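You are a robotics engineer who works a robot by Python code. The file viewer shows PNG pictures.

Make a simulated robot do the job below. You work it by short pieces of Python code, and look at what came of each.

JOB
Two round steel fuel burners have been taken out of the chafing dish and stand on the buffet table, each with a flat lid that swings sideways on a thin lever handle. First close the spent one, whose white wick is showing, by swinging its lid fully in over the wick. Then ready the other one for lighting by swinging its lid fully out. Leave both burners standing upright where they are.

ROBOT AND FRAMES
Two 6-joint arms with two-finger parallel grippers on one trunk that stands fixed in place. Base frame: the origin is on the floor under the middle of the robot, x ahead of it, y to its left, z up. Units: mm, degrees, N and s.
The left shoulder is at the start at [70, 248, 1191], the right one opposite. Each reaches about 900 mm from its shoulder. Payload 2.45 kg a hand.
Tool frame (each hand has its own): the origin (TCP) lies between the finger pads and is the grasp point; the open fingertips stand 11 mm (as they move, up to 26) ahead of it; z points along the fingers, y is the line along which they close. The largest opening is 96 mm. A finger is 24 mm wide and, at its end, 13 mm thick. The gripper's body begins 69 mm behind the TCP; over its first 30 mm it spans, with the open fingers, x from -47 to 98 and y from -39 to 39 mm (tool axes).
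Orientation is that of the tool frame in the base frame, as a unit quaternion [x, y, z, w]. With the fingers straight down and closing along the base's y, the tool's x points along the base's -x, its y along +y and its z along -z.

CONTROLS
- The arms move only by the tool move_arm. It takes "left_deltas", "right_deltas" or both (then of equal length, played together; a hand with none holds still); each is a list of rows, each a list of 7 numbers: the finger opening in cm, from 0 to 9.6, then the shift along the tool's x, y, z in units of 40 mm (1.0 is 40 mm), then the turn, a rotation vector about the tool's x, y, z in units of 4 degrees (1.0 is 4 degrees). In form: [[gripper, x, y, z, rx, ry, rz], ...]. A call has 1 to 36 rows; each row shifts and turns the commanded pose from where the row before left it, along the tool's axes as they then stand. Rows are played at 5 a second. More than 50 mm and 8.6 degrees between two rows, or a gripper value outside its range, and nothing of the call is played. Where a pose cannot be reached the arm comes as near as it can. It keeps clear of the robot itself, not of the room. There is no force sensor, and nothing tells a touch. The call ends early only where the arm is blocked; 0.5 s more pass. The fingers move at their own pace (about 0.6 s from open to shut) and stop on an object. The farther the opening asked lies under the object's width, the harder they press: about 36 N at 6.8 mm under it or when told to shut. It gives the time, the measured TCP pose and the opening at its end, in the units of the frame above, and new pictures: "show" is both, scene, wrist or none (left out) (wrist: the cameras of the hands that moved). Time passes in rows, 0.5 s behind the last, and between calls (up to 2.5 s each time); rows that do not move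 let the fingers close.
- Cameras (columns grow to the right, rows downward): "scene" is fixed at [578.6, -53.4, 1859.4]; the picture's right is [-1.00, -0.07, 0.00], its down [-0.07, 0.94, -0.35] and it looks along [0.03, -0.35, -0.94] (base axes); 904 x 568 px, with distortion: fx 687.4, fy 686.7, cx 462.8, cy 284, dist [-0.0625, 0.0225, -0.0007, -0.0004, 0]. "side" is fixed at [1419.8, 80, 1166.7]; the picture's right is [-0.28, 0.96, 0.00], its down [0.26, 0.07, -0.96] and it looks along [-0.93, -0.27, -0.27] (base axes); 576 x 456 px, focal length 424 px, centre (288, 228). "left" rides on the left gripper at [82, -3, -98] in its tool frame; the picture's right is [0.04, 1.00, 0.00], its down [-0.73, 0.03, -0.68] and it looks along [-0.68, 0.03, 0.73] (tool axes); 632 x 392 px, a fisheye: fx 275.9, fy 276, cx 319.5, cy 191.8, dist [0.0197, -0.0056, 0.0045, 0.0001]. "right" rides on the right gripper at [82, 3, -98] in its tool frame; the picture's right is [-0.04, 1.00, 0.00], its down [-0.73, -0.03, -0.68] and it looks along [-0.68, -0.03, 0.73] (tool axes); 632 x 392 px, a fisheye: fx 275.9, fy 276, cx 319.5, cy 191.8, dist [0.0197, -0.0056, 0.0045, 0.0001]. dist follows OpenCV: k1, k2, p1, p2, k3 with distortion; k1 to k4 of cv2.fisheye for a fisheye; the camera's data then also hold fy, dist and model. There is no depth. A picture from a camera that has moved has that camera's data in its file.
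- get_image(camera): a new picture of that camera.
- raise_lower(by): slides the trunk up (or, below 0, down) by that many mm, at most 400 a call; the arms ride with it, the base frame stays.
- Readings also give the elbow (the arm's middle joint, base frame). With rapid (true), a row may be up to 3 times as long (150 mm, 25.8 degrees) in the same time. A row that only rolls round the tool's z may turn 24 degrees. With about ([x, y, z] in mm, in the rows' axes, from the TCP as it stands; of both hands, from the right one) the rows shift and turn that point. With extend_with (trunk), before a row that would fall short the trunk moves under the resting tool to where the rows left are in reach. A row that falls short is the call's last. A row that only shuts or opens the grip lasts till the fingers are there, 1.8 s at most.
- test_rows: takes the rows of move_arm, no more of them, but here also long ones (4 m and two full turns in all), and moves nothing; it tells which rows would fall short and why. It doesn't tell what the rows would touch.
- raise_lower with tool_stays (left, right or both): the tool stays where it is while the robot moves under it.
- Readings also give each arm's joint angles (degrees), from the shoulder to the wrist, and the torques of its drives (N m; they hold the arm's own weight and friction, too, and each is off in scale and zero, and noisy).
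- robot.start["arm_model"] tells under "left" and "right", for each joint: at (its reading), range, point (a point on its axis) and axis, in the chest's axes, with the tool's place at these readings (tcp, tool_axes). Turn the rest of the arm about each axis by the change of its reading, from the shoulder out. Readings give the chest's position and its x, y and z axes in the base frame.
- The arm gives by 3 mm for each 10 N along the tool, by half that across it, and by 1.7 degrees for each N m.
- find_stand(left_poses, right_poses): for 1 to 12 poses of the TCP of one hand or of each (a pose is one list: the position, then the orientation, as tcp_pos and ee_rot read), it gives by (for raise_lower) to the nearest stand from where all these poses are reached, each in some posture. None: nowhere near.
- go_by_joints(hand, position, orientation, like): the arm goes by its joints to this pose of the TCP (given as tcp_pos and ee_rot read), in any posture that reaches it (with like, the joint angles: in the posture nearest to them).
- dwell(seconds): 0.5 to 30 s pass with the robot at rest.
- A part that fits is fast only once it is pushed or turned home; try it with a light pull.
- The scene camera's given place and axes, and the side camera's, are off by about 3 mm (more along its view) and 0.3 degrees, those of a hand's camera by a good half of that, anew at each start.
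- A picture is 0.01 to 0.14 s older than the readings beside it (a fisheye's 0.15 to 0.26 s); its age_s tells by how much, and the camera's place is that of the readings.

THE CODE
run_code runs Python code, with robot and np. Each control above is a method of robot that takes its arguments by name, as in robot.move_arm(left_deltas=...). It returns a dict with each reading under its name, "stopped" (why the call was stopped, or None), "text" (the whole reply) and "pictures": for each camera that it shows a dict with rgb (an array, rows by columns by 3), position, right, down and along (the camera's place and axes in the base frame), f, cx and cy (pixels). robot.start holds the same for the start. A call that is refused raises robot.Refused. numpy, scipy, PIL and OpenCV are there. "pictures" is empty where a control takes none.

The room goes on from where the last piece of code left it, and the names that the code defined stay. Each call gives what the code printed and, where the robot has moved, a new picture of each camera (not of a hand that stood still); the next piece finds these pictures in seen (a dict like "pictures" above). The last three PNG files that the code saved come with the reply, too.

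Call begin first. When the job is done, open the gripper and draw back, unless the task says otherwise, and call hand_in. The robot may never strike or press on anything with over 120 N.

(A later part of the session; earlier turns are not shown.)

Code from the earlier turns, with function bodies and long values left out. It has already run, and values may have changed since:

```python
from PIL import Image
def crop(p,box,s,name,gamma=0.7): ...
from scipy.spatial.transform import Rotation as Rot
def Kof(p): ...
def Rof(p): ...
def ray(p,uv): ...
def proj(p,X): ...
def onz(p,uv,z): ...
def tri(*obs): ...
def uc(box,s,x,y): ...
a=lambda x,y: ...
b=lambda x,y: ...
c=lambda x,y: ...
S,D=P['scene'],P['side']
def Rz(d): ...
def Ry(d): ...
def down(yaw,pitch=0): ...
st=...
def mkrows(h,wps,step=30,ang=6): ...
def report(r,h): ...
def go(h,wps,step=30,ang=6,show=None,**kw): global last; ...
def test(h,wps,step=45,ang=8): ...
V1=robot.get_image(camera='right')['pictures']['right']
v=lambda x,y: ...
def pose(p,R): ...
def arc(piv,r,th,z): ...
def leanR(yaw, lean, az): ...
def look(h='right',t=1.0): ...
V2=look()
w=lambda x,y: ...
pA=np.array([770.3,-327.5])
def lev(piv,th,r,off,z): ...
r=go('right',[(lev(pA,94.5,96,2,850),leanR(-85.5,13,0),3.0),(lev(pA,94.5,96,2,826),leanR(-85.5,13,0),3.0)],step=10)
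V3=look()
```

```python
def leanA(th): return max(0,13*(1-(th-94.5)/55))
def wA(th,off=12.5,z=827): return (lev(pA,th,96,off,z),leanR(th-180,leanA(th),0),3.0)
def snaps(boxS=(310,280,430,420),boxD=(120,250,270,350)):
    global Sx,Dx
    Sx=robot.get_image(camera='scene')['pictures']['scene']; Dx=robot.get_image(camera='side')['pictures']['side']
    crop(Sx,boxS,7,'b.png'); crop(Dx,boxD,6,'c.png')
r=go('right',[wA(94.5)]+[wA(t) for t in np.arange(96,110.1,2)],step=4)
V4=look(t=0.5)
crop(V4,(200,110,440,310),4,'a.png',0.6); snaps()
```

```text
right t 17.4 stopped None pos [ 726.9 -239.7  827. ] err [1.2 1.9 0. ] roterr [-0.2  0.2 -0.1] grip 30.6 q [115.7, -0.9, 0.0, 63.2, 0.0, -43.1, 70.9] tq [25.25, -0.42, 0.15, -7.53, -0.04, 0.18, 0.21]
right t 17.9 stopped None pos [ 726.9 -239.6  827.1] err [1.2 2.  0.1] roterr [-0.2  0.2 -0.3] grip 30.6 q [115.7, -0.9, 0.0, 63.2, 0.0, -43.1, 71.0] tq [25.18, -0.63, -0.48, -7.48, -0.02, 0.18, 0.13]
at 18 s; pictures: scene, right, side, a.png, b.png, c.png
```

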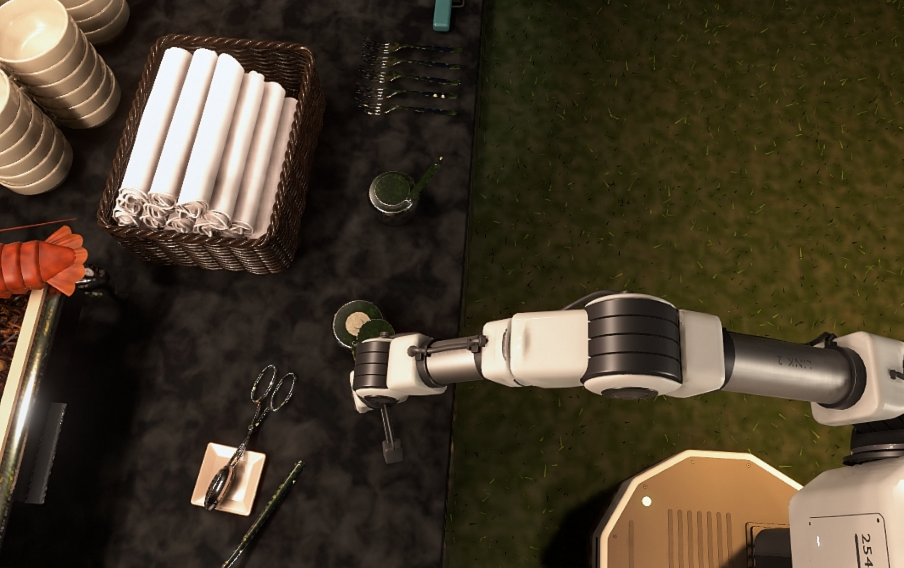

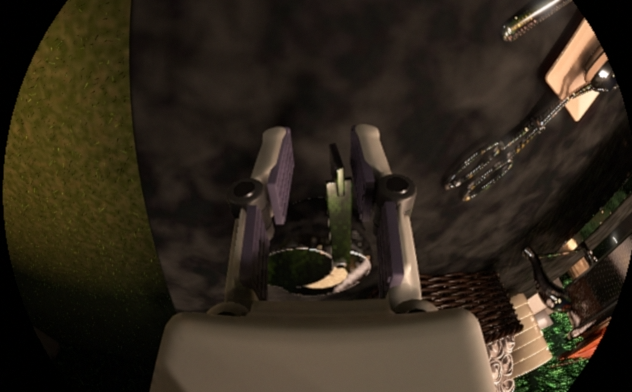

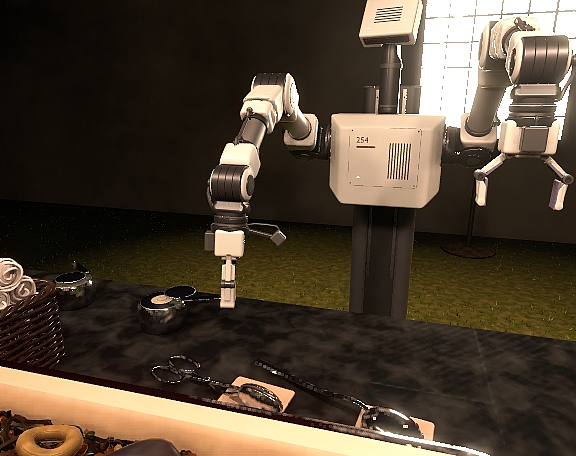

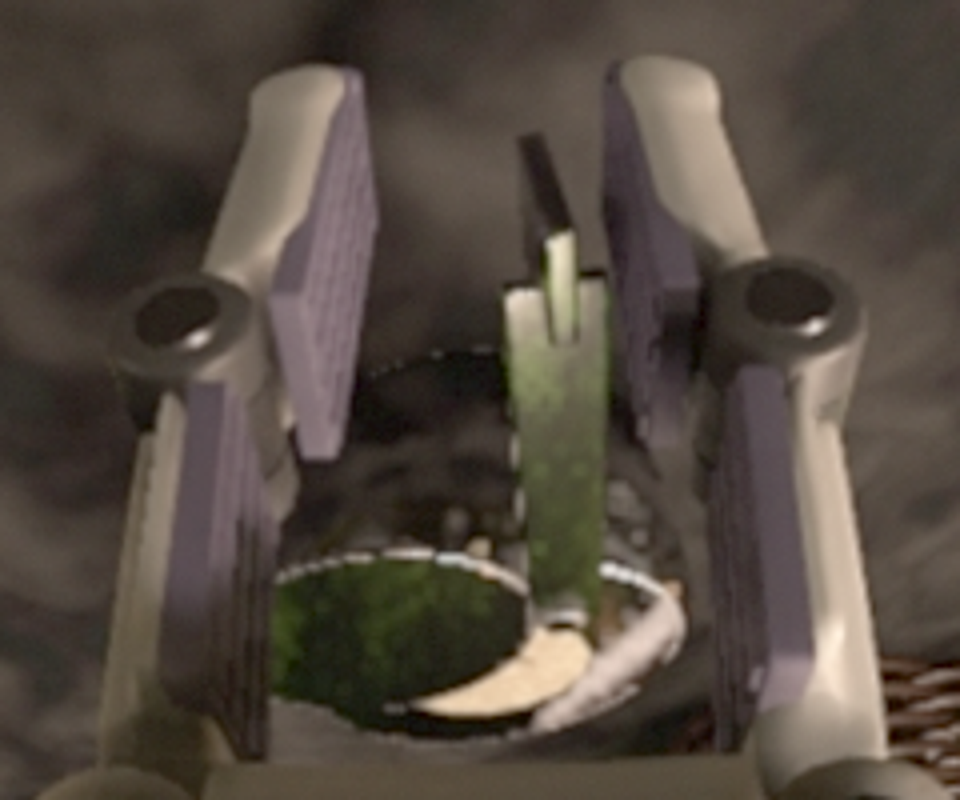

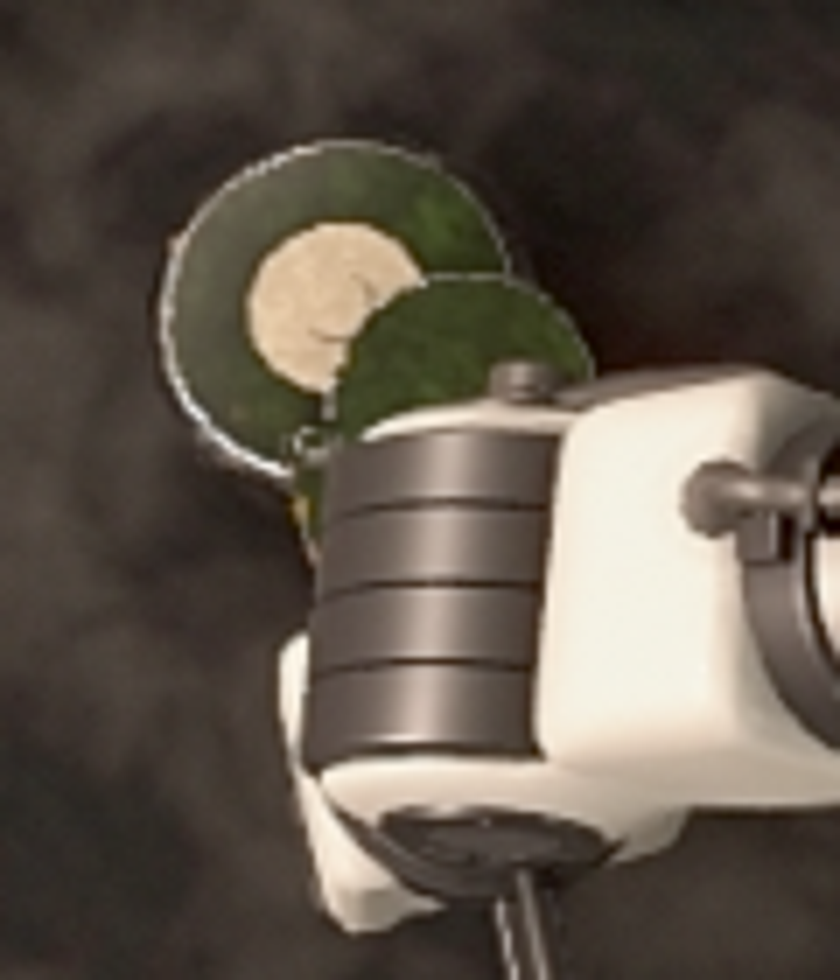

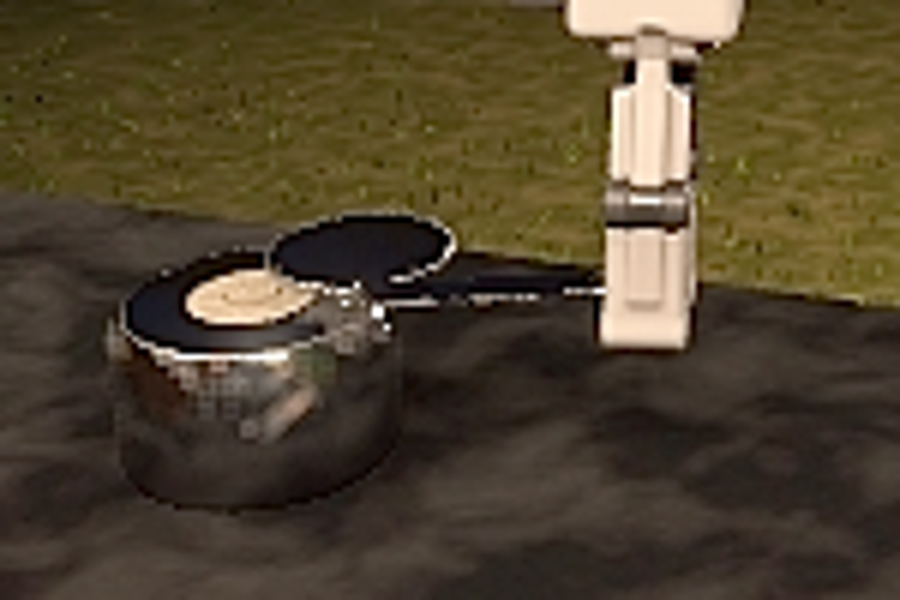

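```python
r=go('right',[wA(t,off=8) for t in np.arange(115,165.1,2)],step=5)
V5=look(t=0.5)
crop(V5,(200,110,440,310),4,'a.png',0.6); snaps()
```

```text
right t 23.6 stopped None pos [ 674.9 -307.3  826.4] err [-0.6  3.1 -0.6] roterr [-0.2  0.3 -0.1] grip 30.6 q [118.3, 6.5, 0.0, 68.3, -4.3, -49.9, 12.1] tq [24.31, -1.27, 0.14, -7.09, -0.07, 0.38, 0.17]
right t 24.1 stopped None pos [ 675.  -307.2  826.4] err [-0.5  3.2 -0.6] roterr [-0.4  0.2 -0.1] grip 30.6 q [118.3, 6.5, 0.0, 68.3, -4.4, -49.9, 12.1] tq [24.39, -1.52, -0.22, -7.53, -0.08, 0.3, 0.12]
at 24 s; pictures: scene, right, side, a.png, b.png, c.png
```

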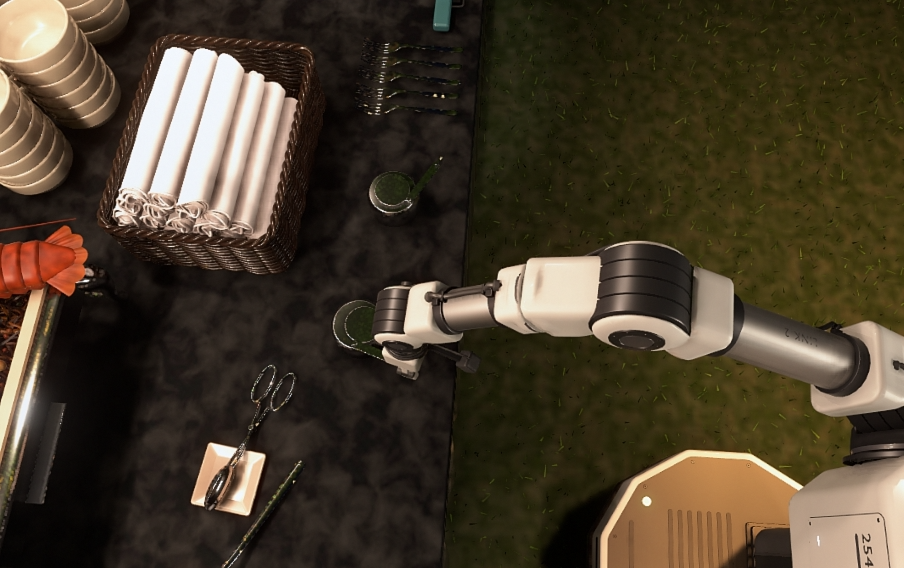

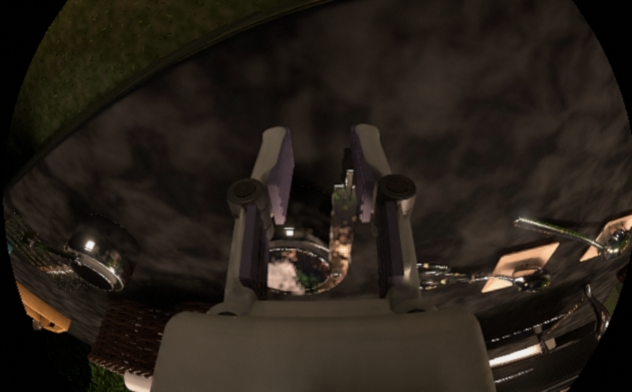

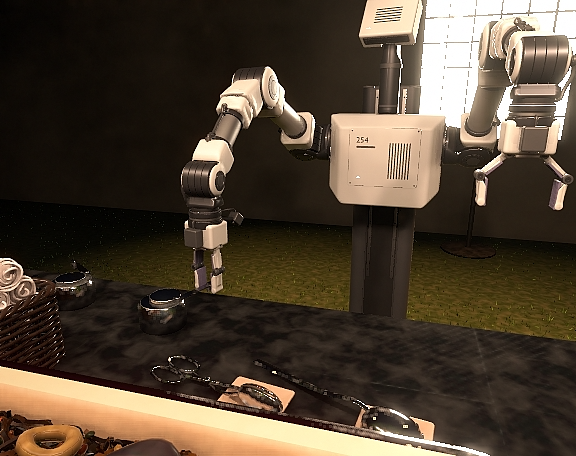

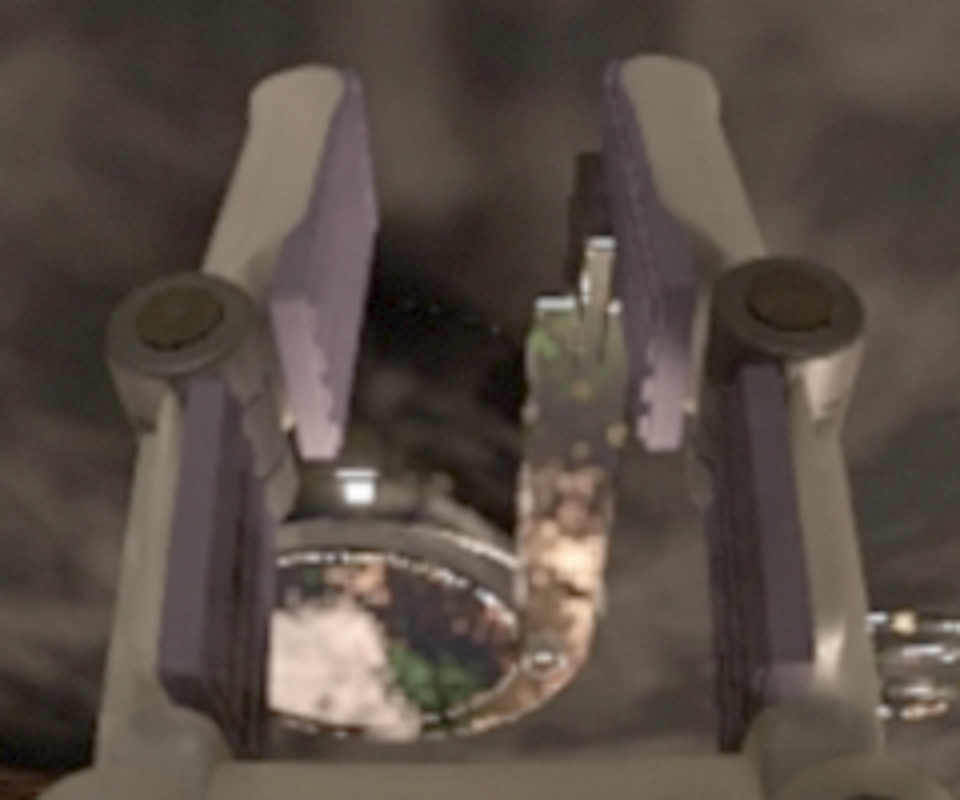

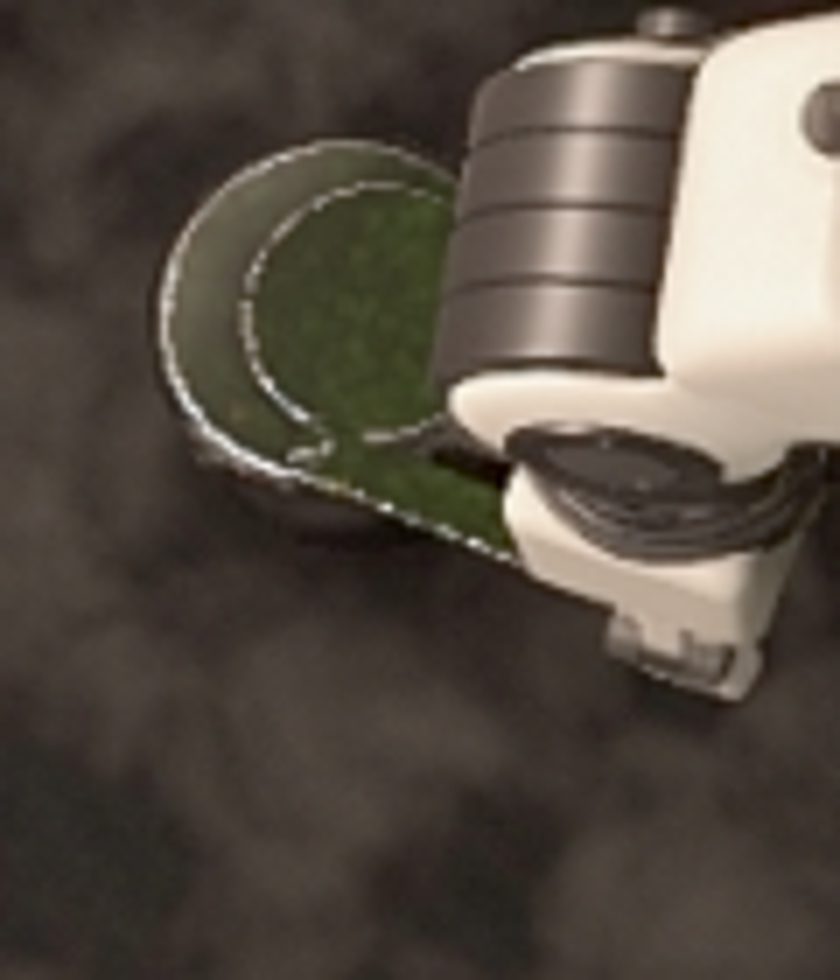

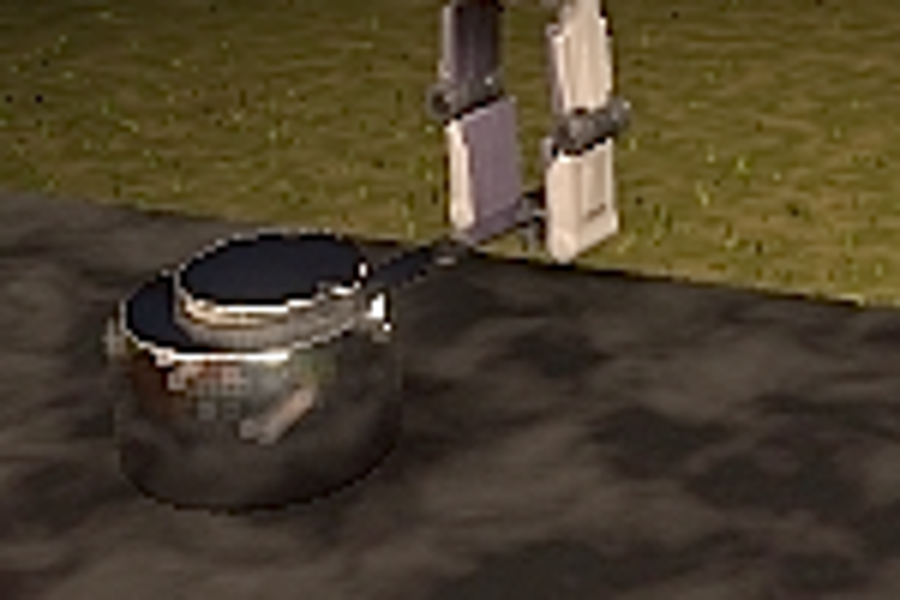

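```python
def lever_angle(V,piv_uv,tab_uv):
    p=onz(V,piv_uv,817); t=onz(V,tab_uv,822); return p,t,np.degrees(np.arctan2(t[1]-p[1],t[0]-p[0]))%360
print(lever_angle(V5,w(543,660),w(600,243)), lever_angle(V3,w(503,648),w(500,250)))
r=go('right',[wA(t,off=8) for t in np.arange(166,179.1,1)],step=5)
V6=look(t=0.5)
crop(V6,(200,110,440,310),4,'a.png',0.6); snaps()
```

```text
(array([ 773.5, -327.2,  817. ]), array([ 676.5, -294.8,  822. ]), np.float64(161.5584172668313)) (array([ 770.9, -331.4,  817. ]), array([ 763.3, -229.9,  822. ]), np.float64(94.24872570495035))
right t 27.2 stopped None pos [ 674.3 -332.4  825.7] err [ 0.1  1.4 -1.3] roterr [-0.3  0.1 -0.3] grip 30.6 q [118.2, 9.0, 0.0, 67.9, -6.0, -49.9, -2.9] tq [24.36, -1.83, 0.34, -7.48, -0.07, 0.13, 0.12]
right t 27.7 stopped None pos [ 674.3 -332.6  825.7] err [ 0.1  1.2 -1.3] roterr [-0.3  0.1 -0.3] grip 30.6 q [118.2, 9.0, 0.0, 67.9, -6.0, -49.9, -2.9] tq [24.21, -2.75, -0.01, -7.43, 0.04, 0.19, 0.16]
at 28 s; pictures: scene, right, side, a.png, b.png, c.png
```

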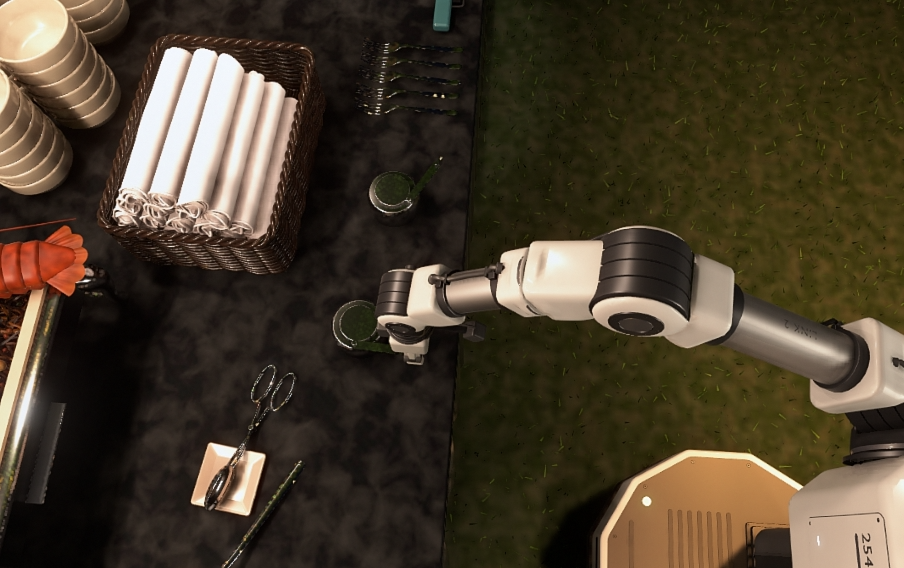

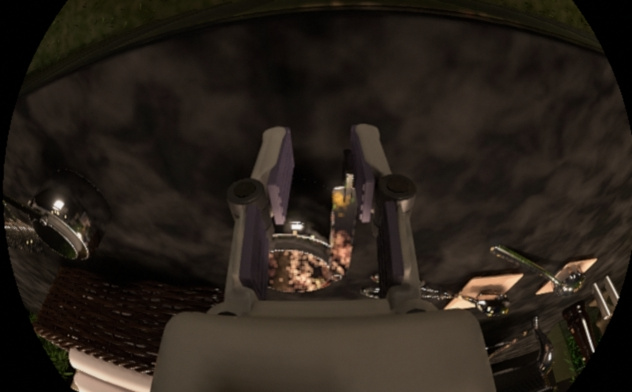

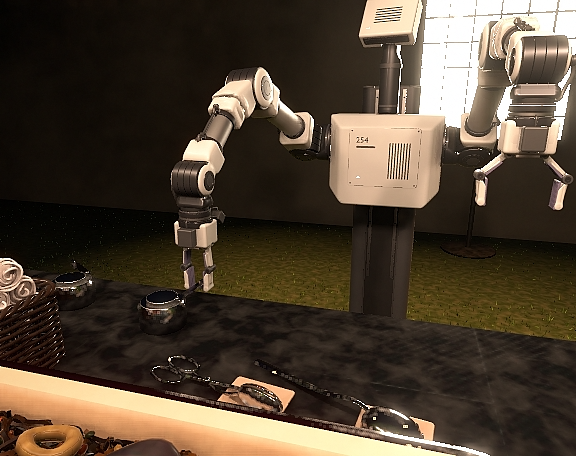

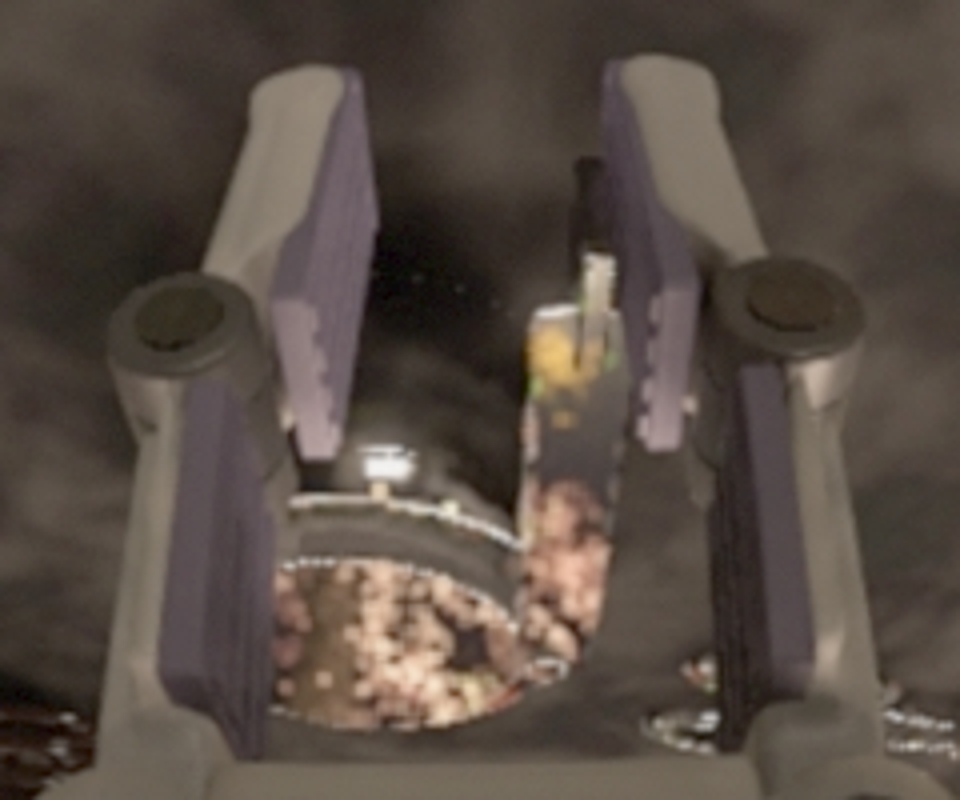

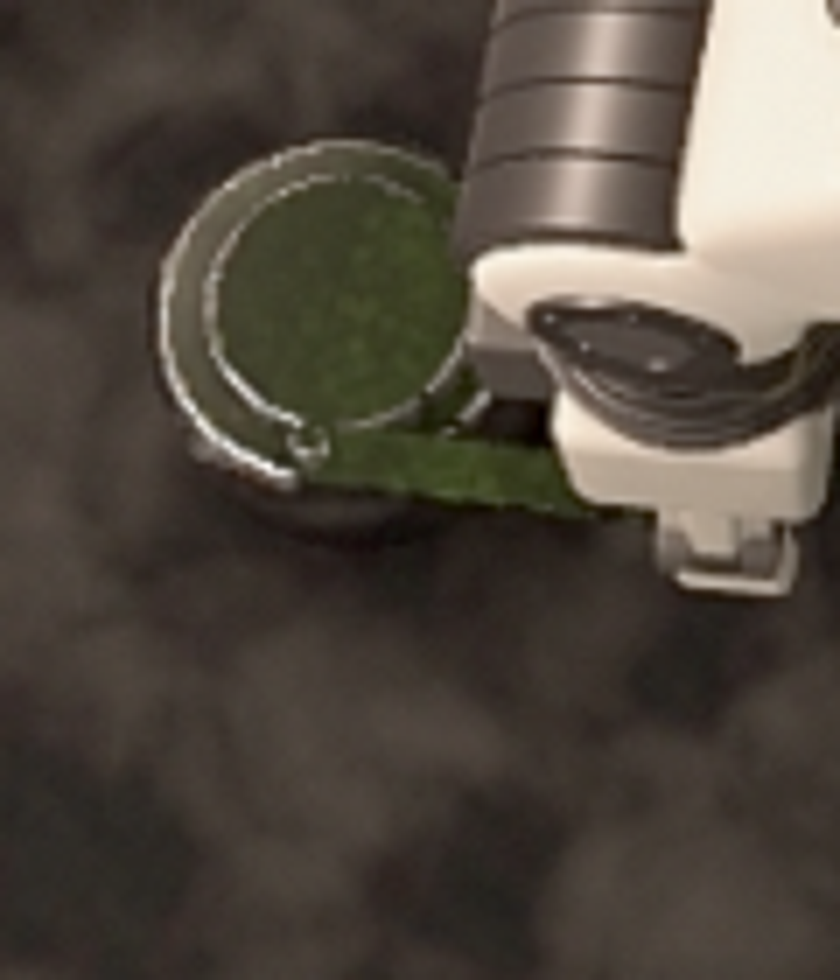

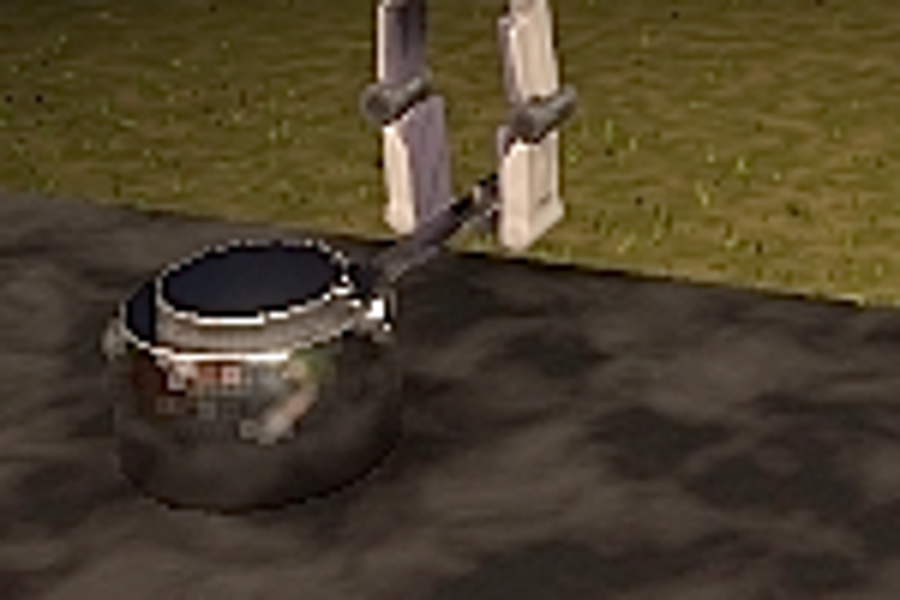

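```python
S6,D6=Sx,Dx
r=go('right',[wA(t,off=8) for t in np.arange(179.5,182.1,0.5)],step=5)
V7=look(t=0.5)
snaps()
def pair(ps_,box,s,name,g=0.7):
    ims=[]
    for p in ps_:
        im=(255*(p['rgb'].astype(float)/255)**g).astype(np.uint8)
        I=Image.fromarray(im).crop(box); ims.append(np.array(I.resize((I.width*s,I.height*s),Image.BICUBIC)))
    Image.fromarray(np.hstack(ims)).save(name)
pair([S6,Sx],(325,290,395,360),10,'b.png'); pair([D6,Dx],(130,275,200,340),10,'c.png'); pair([V6,V7],(255,200,375,305),6,'a.png')
```

```text
right t 29.1 stopped None pos [ 674.3 -336.2  826.3] err [-0.3  2.6 -0.7] roterr [-0.1  0.1  0.2] grip 30.6 q [118.0, 9.6, 0.0, 67.4, -6.1, -50.4, -6.7] tq [24.7, -1.99, 0.07, -7.56, -0.06, 0.28, 0.05]
right t 29.6 stopped None pos [ 674.4 -336.2  826.4] err [-0.2  2.6 -0.6] roterr [-0.1 -0.   0.2] grip 30.6 q [118.1, 9.6, 0.0, 67.4, -6.1, -50.3, -6.7] tq [24.25, -2.28, -0.32, -7.55, 0.02, 0.18, 0.18]
at 30 s; pictures: scene, right, side, b.png, c.png, a.png
```

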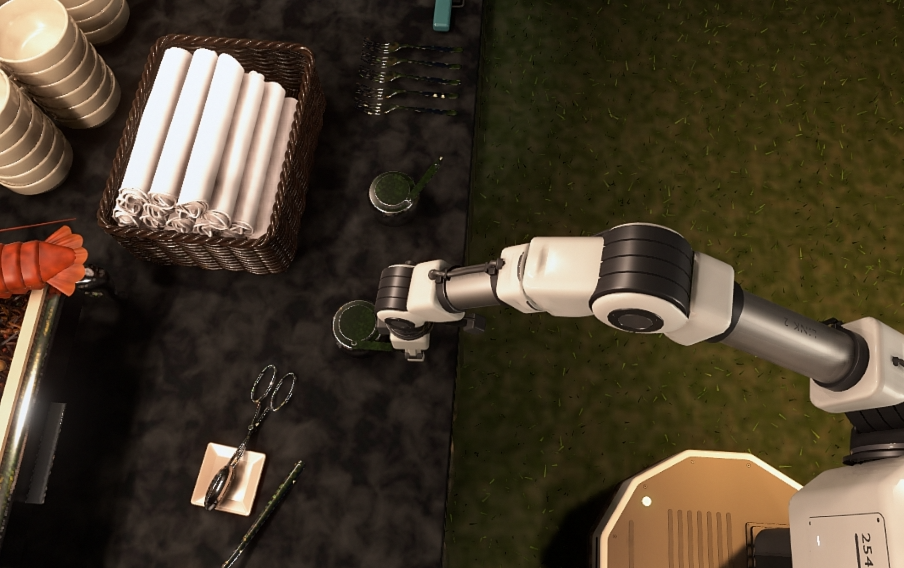

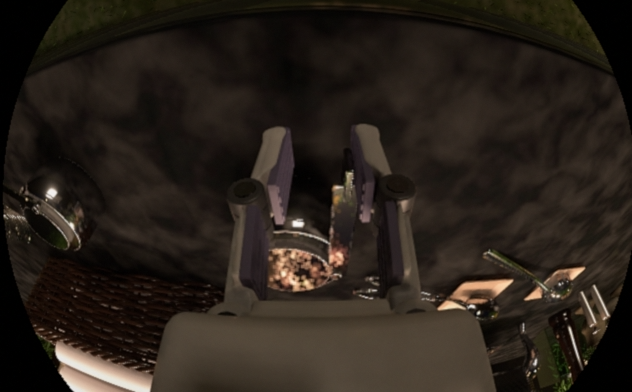

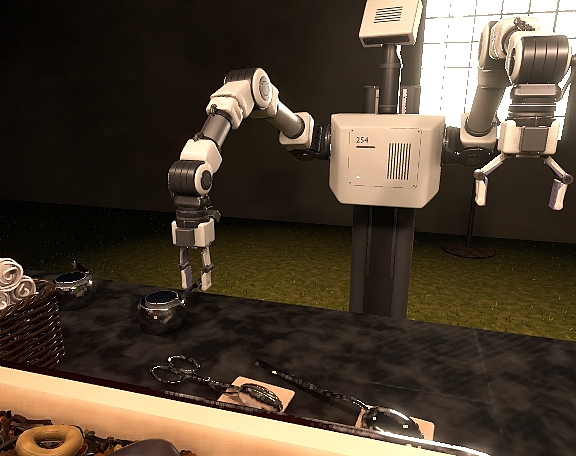

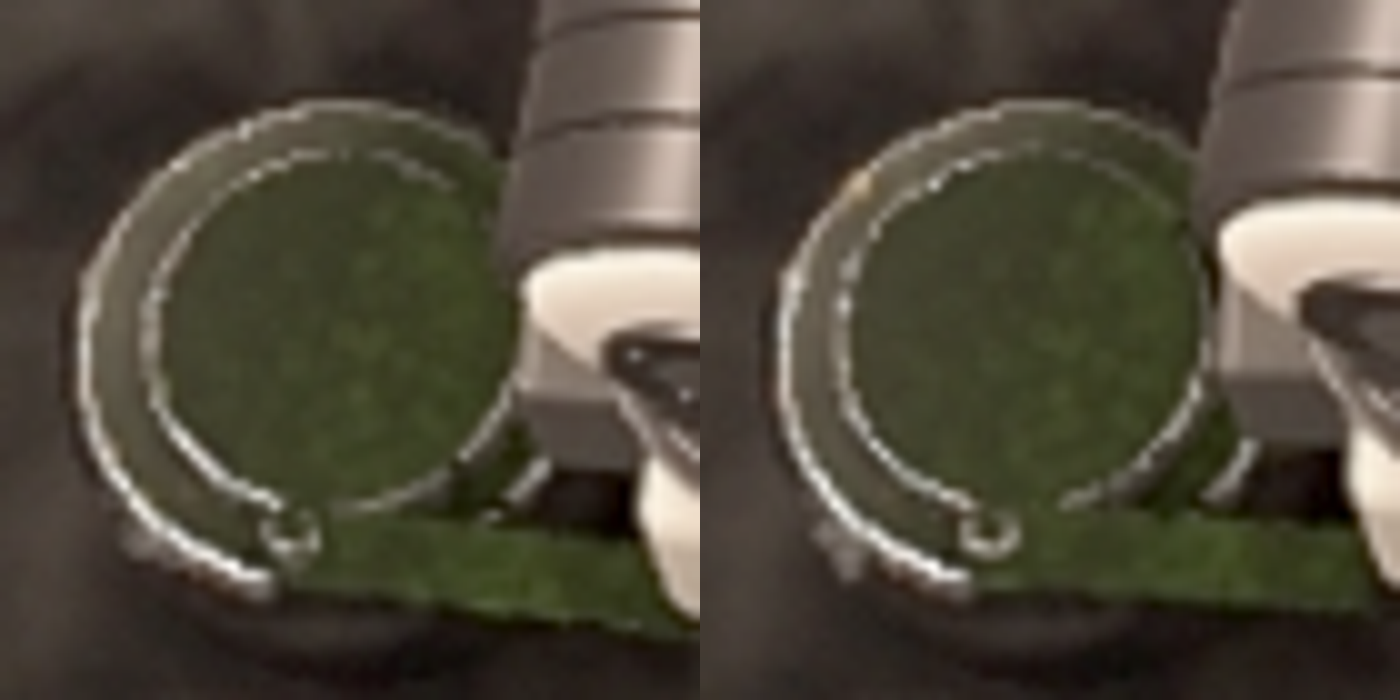

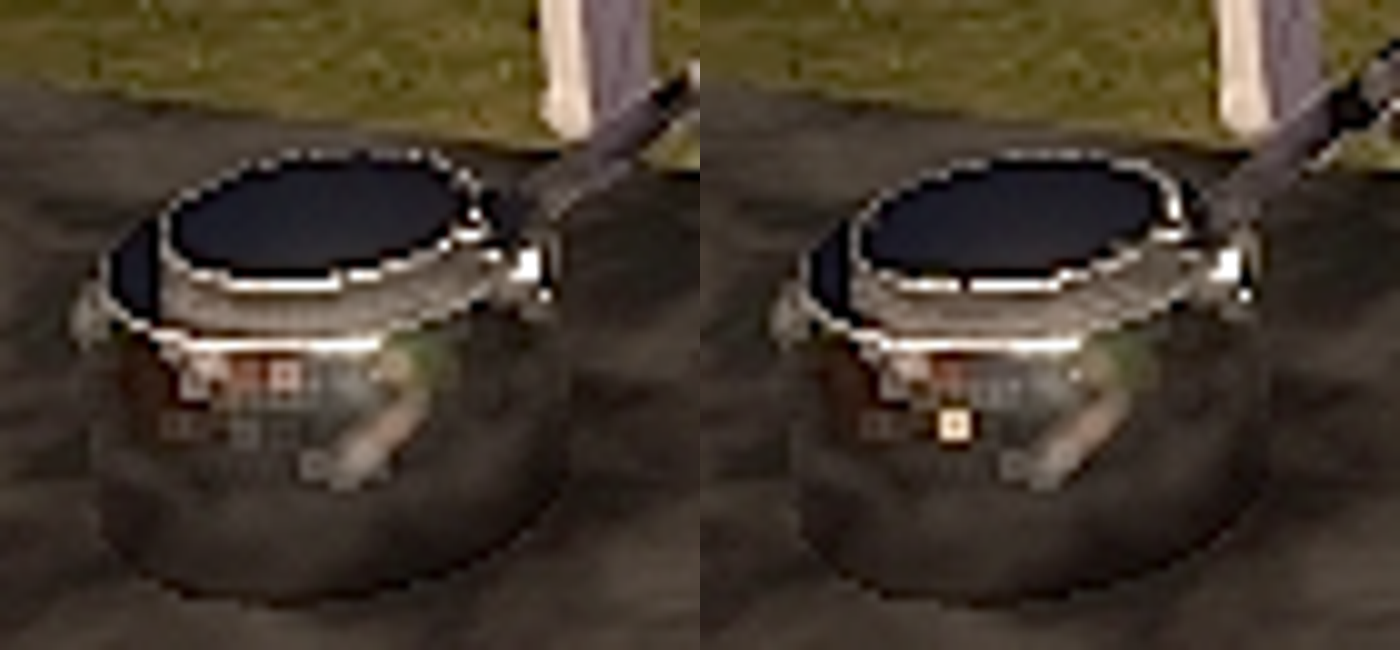

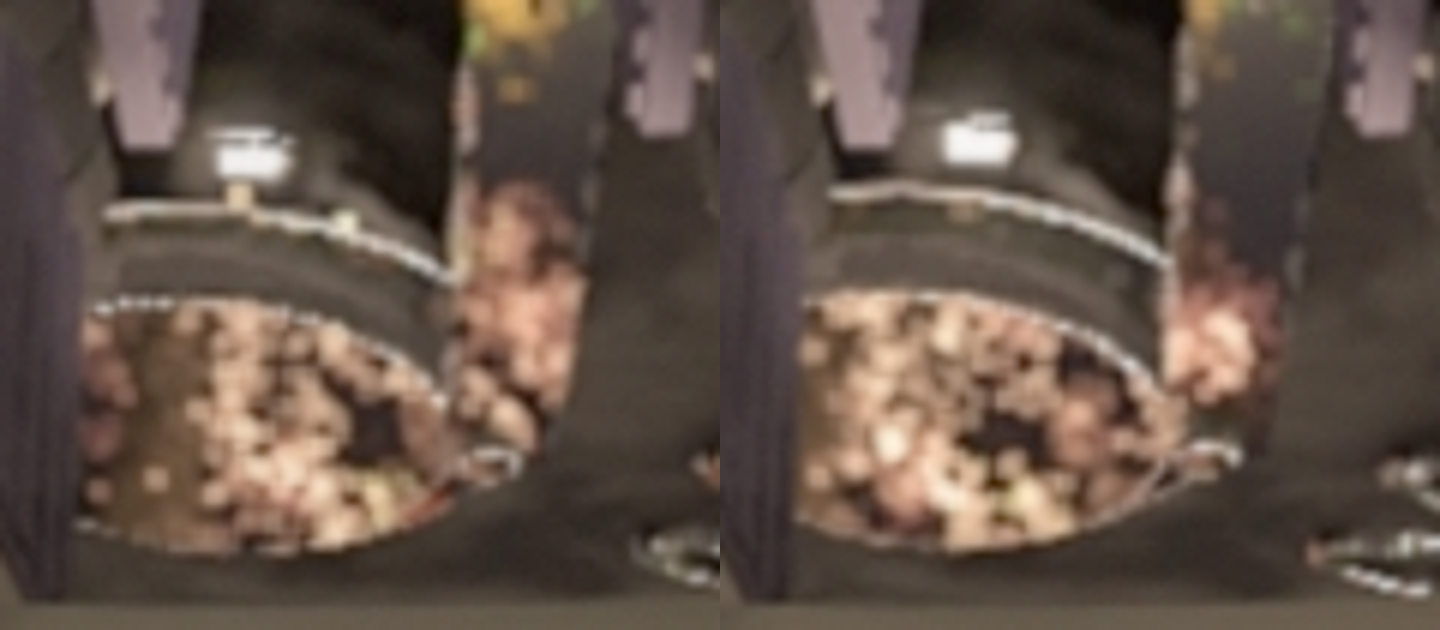

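```python
S7,D7=Sx,Dx
r=go('right',[wA(t,off=8) for t in np.arange(182.5,185.1,0.5)],step=5)
V8=look(t=0.5)
snaps()
pair([S7,Sx],(325,290,395,360),10,'b.png'); pair([D7,Dx],(130,275,200,340),10,'c.png'); pair([V7,V8],(255,200,375,305),6,'a.png')
```

```text
right t 31.1 stopped None pos [ 675.4 -341.6  826. ] err [ 0.   2.2 -1. ] roterr [-0.   0.1 -0.1] grip 30.6 q [117.8, 10.2, 0.0, 66.8, -5.9, -50.7, -10.2] tq [24.12, -1.57, 0.54, -7.67, 0.04, 0.14, 0.18]
right t 31.6 stopped None pos [ 675.4 -341.7  826. ] err [ 0.   2.1 -1. ] roterr [-0.   0.1 -0.1] grip 30.6 q [117.8, 10.2, 0.0, 66.8, -5.9, -50.7, -10.3] tq [23.87, -1.56, -0.22, -7.38, -0.07, 0.18, 0.15]
at 32 s; pictures: scene, right, side, b.png, c.png, a.png
```

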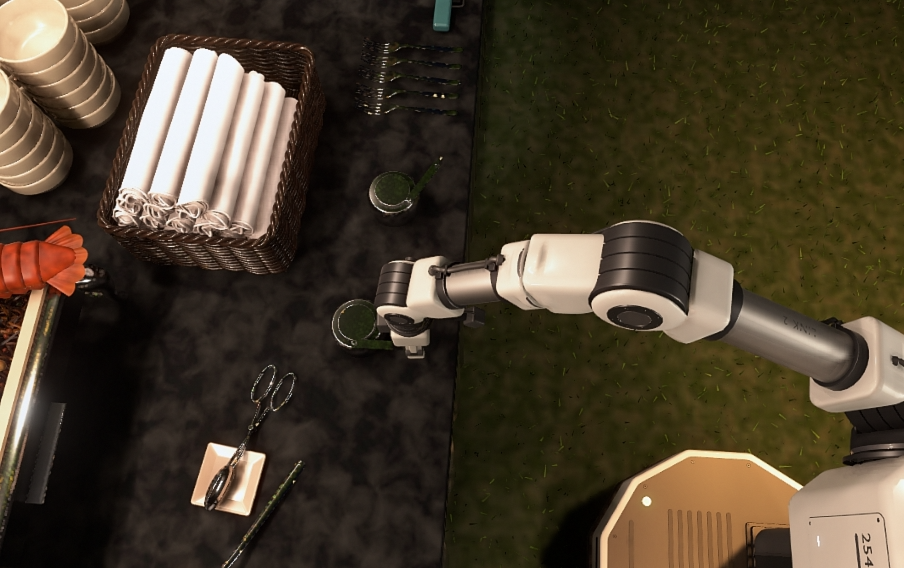

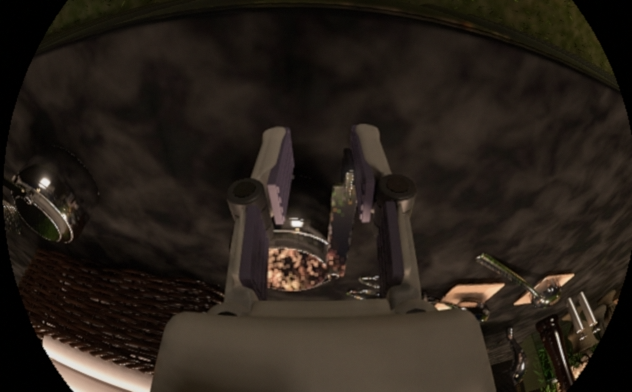

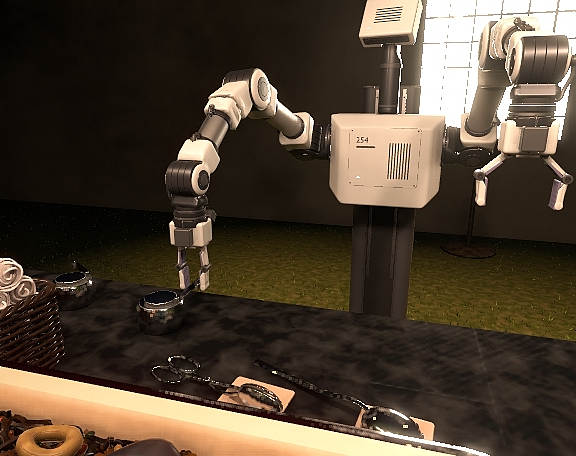

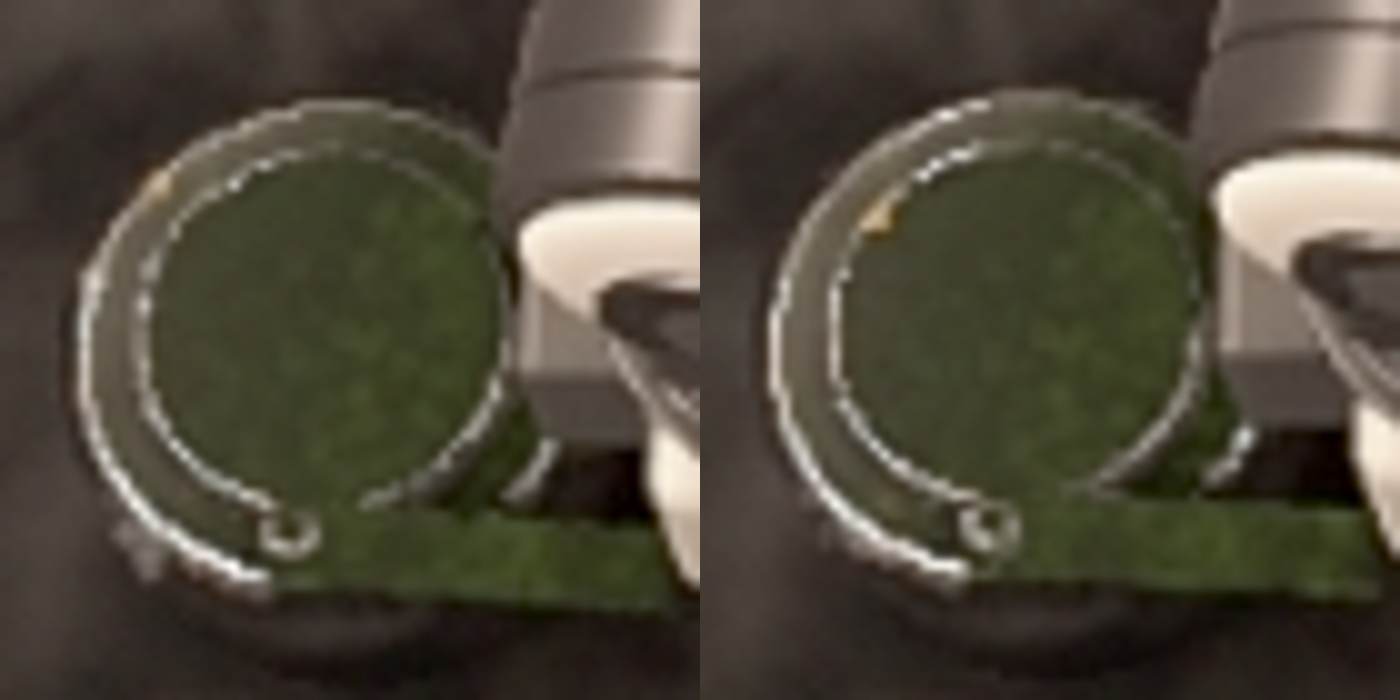

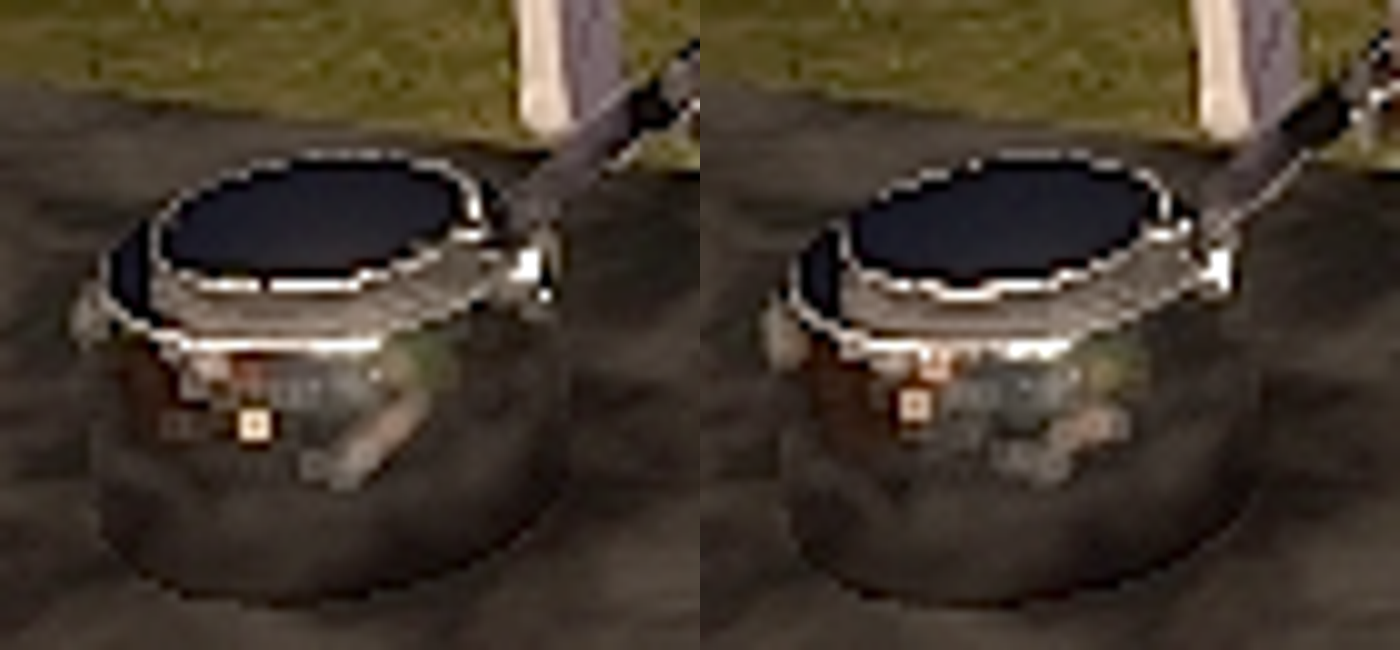

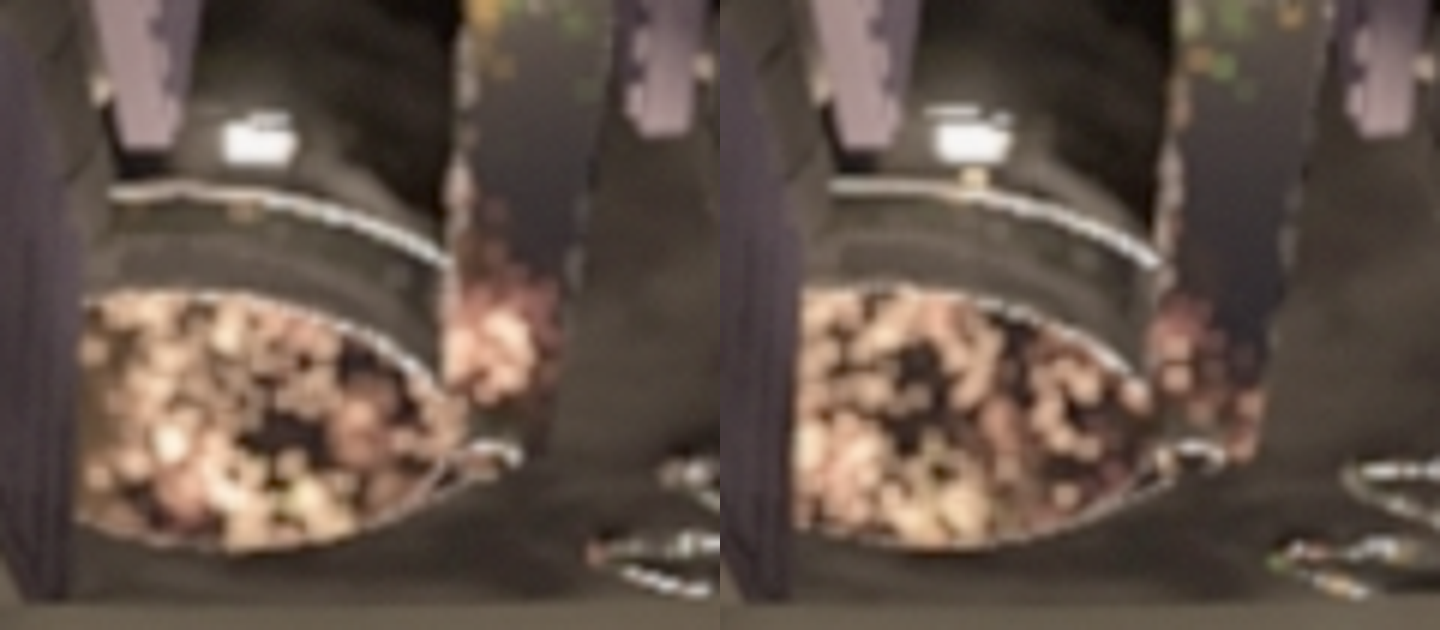

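```python
r=go('right',[wA(185,off=-3)],step=4)
r=go('right',[wA(185,off=-3,z=890)],step=15)
V9=look(t=0.5)
pB=np.array([710.8,-581.5])
thB=239.
def leanB(th): return float(np.clip(21*(th-165)/(239-165),0,21))
def wB(th,off=-11,z=827,g=3.0): return (lev(pB,th,97,off,z),leanR(th-180,leanB(th),-33),g)
test('right',[wB(thB,0,890),wB(thB,0,827)]+[wB(t) for t in range(235,135,-10)])
```

```text
right t 32.8 stopped None pos [ 674.2 -331.4  824.3] err [-0.2  1.5 -2.7] roterr [-0.   0.1 -0.1] grip 30.6 q [118.2, 9.1, 0.0, 67.9, -5.5, -49.9, -9.5] tq [23.61, -2.13, -0.18, -7.32, 0.0, 0.0, 0.12]
right t 34.1 stopped None pos [ 675.7 -332.   889.3] err [ 1.3  0.9 -0.7] roterr [ 0.   0.  -0.1] grip 30.6 q [124.1, 9.1, 0.0, 67.6, -6.0, -56.1, -9.3] tq [23.04, -1.87, 0.27, -7.52, 0.01, 0.03, 0.14]
right t 34.6 stopped None pos [ 676.1 -331.7  888.9] err [ 1.7  1.2 -1.1] roterr [-0.   0.1 -0.1] grip 30.6 q [124.0, 9.1, 0.0, 67.5, -6.0, -56.2, -9.2] tq [22.79, -2.33, -0.34, -7.92, 0.06, -0.05, 0.2]
29 every row is in reach
at 35 s; pictures: scene, right, side
```

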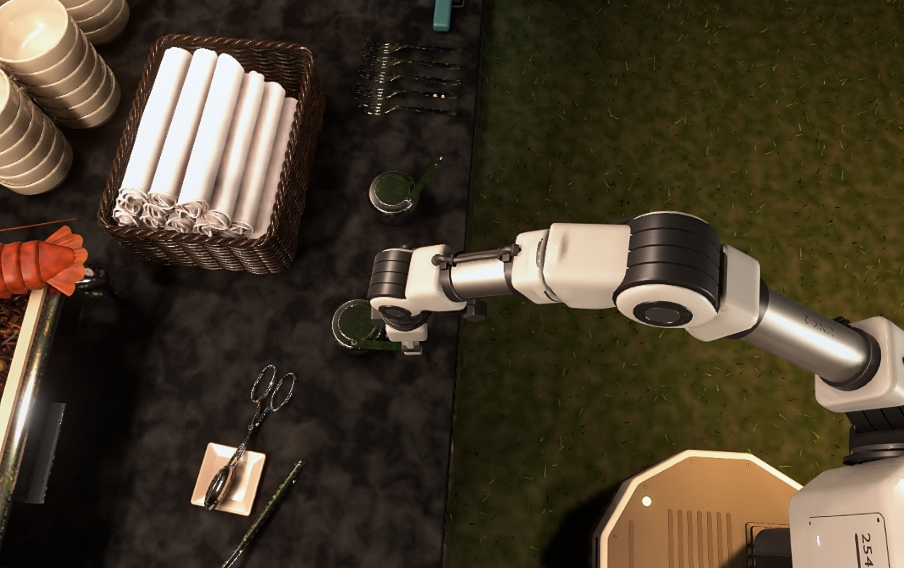

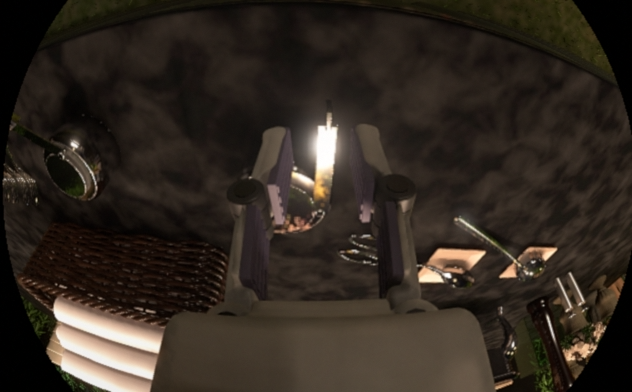

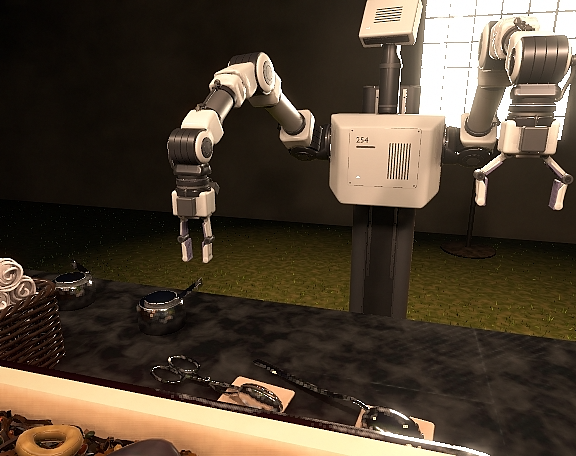

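```python
r=go('right',[([660,-590,890],down(10),9.6)])
B1=look(t=1.0); crop(B1,(200,90,440,290),4,'a.png',0.6)
r=go('right',[wB(thB,0,875)])
B2=look(t=1.0); crop(B2,(200,90,440,290),4,'b.png',0.6)
Sx=robot.get_image(camera='scene')['pictures']['scene']; crop(Sx,(320,285,430,370),8,'c.png')
```

```text
right t 37.6 stopped None pos [ 659.6 -585.5  889.7] err [-0.4  4.5 -0.3] roterr [-0.2  0.1  0.1] grip 95.9 q [111.2, 31.0, 0.0, 33.7, -11.3, -74.8, -36.3] tq [23.34, -4.47, 0.02, -8.33, -0.07, 0.0, 0.15]
right t 38.6 stopped None pos [ 659.6 -585.8  889.7] err [-0.4  4.2 -0.3] roterr [-0.1  0.1  0.1] grip 95.9 q [111.2, 31.0, 0.0, 33.6, -11.3, -74.9, -36.4] tq [22.54, -5.11, -0.24, -8.29, -0.04, 0.06, 0.17]
right t 40.8 stopped None pos [ 659.6 -662.6  873.9] err [-1.2  2.  -1.1] roterr [0.  0.1 0.1] grip 30.4 q [121.2, 39.5, 0.0, 53.8, -25.9, -41.9, -81.4] tq [21.05, -9.09, 0.11, -8.16, 0.0, 0.59, 0.08]
right t 41.8 stopped None pos [ 659.8 -662.4  874. ] err [-1.   2.2 -1. ] roterr [-0.2 -0.   0.2] grip 30.4 q [121.2, 39.4, 0.0, 53.9, -26.1, -41.8, -81.3] tq [20.07, -8.41, 0.15, -8.29, -0.05, 0.46, 0.13]
at 42 s; pictures: scene, right, side, a.png, b.png, c.png
```

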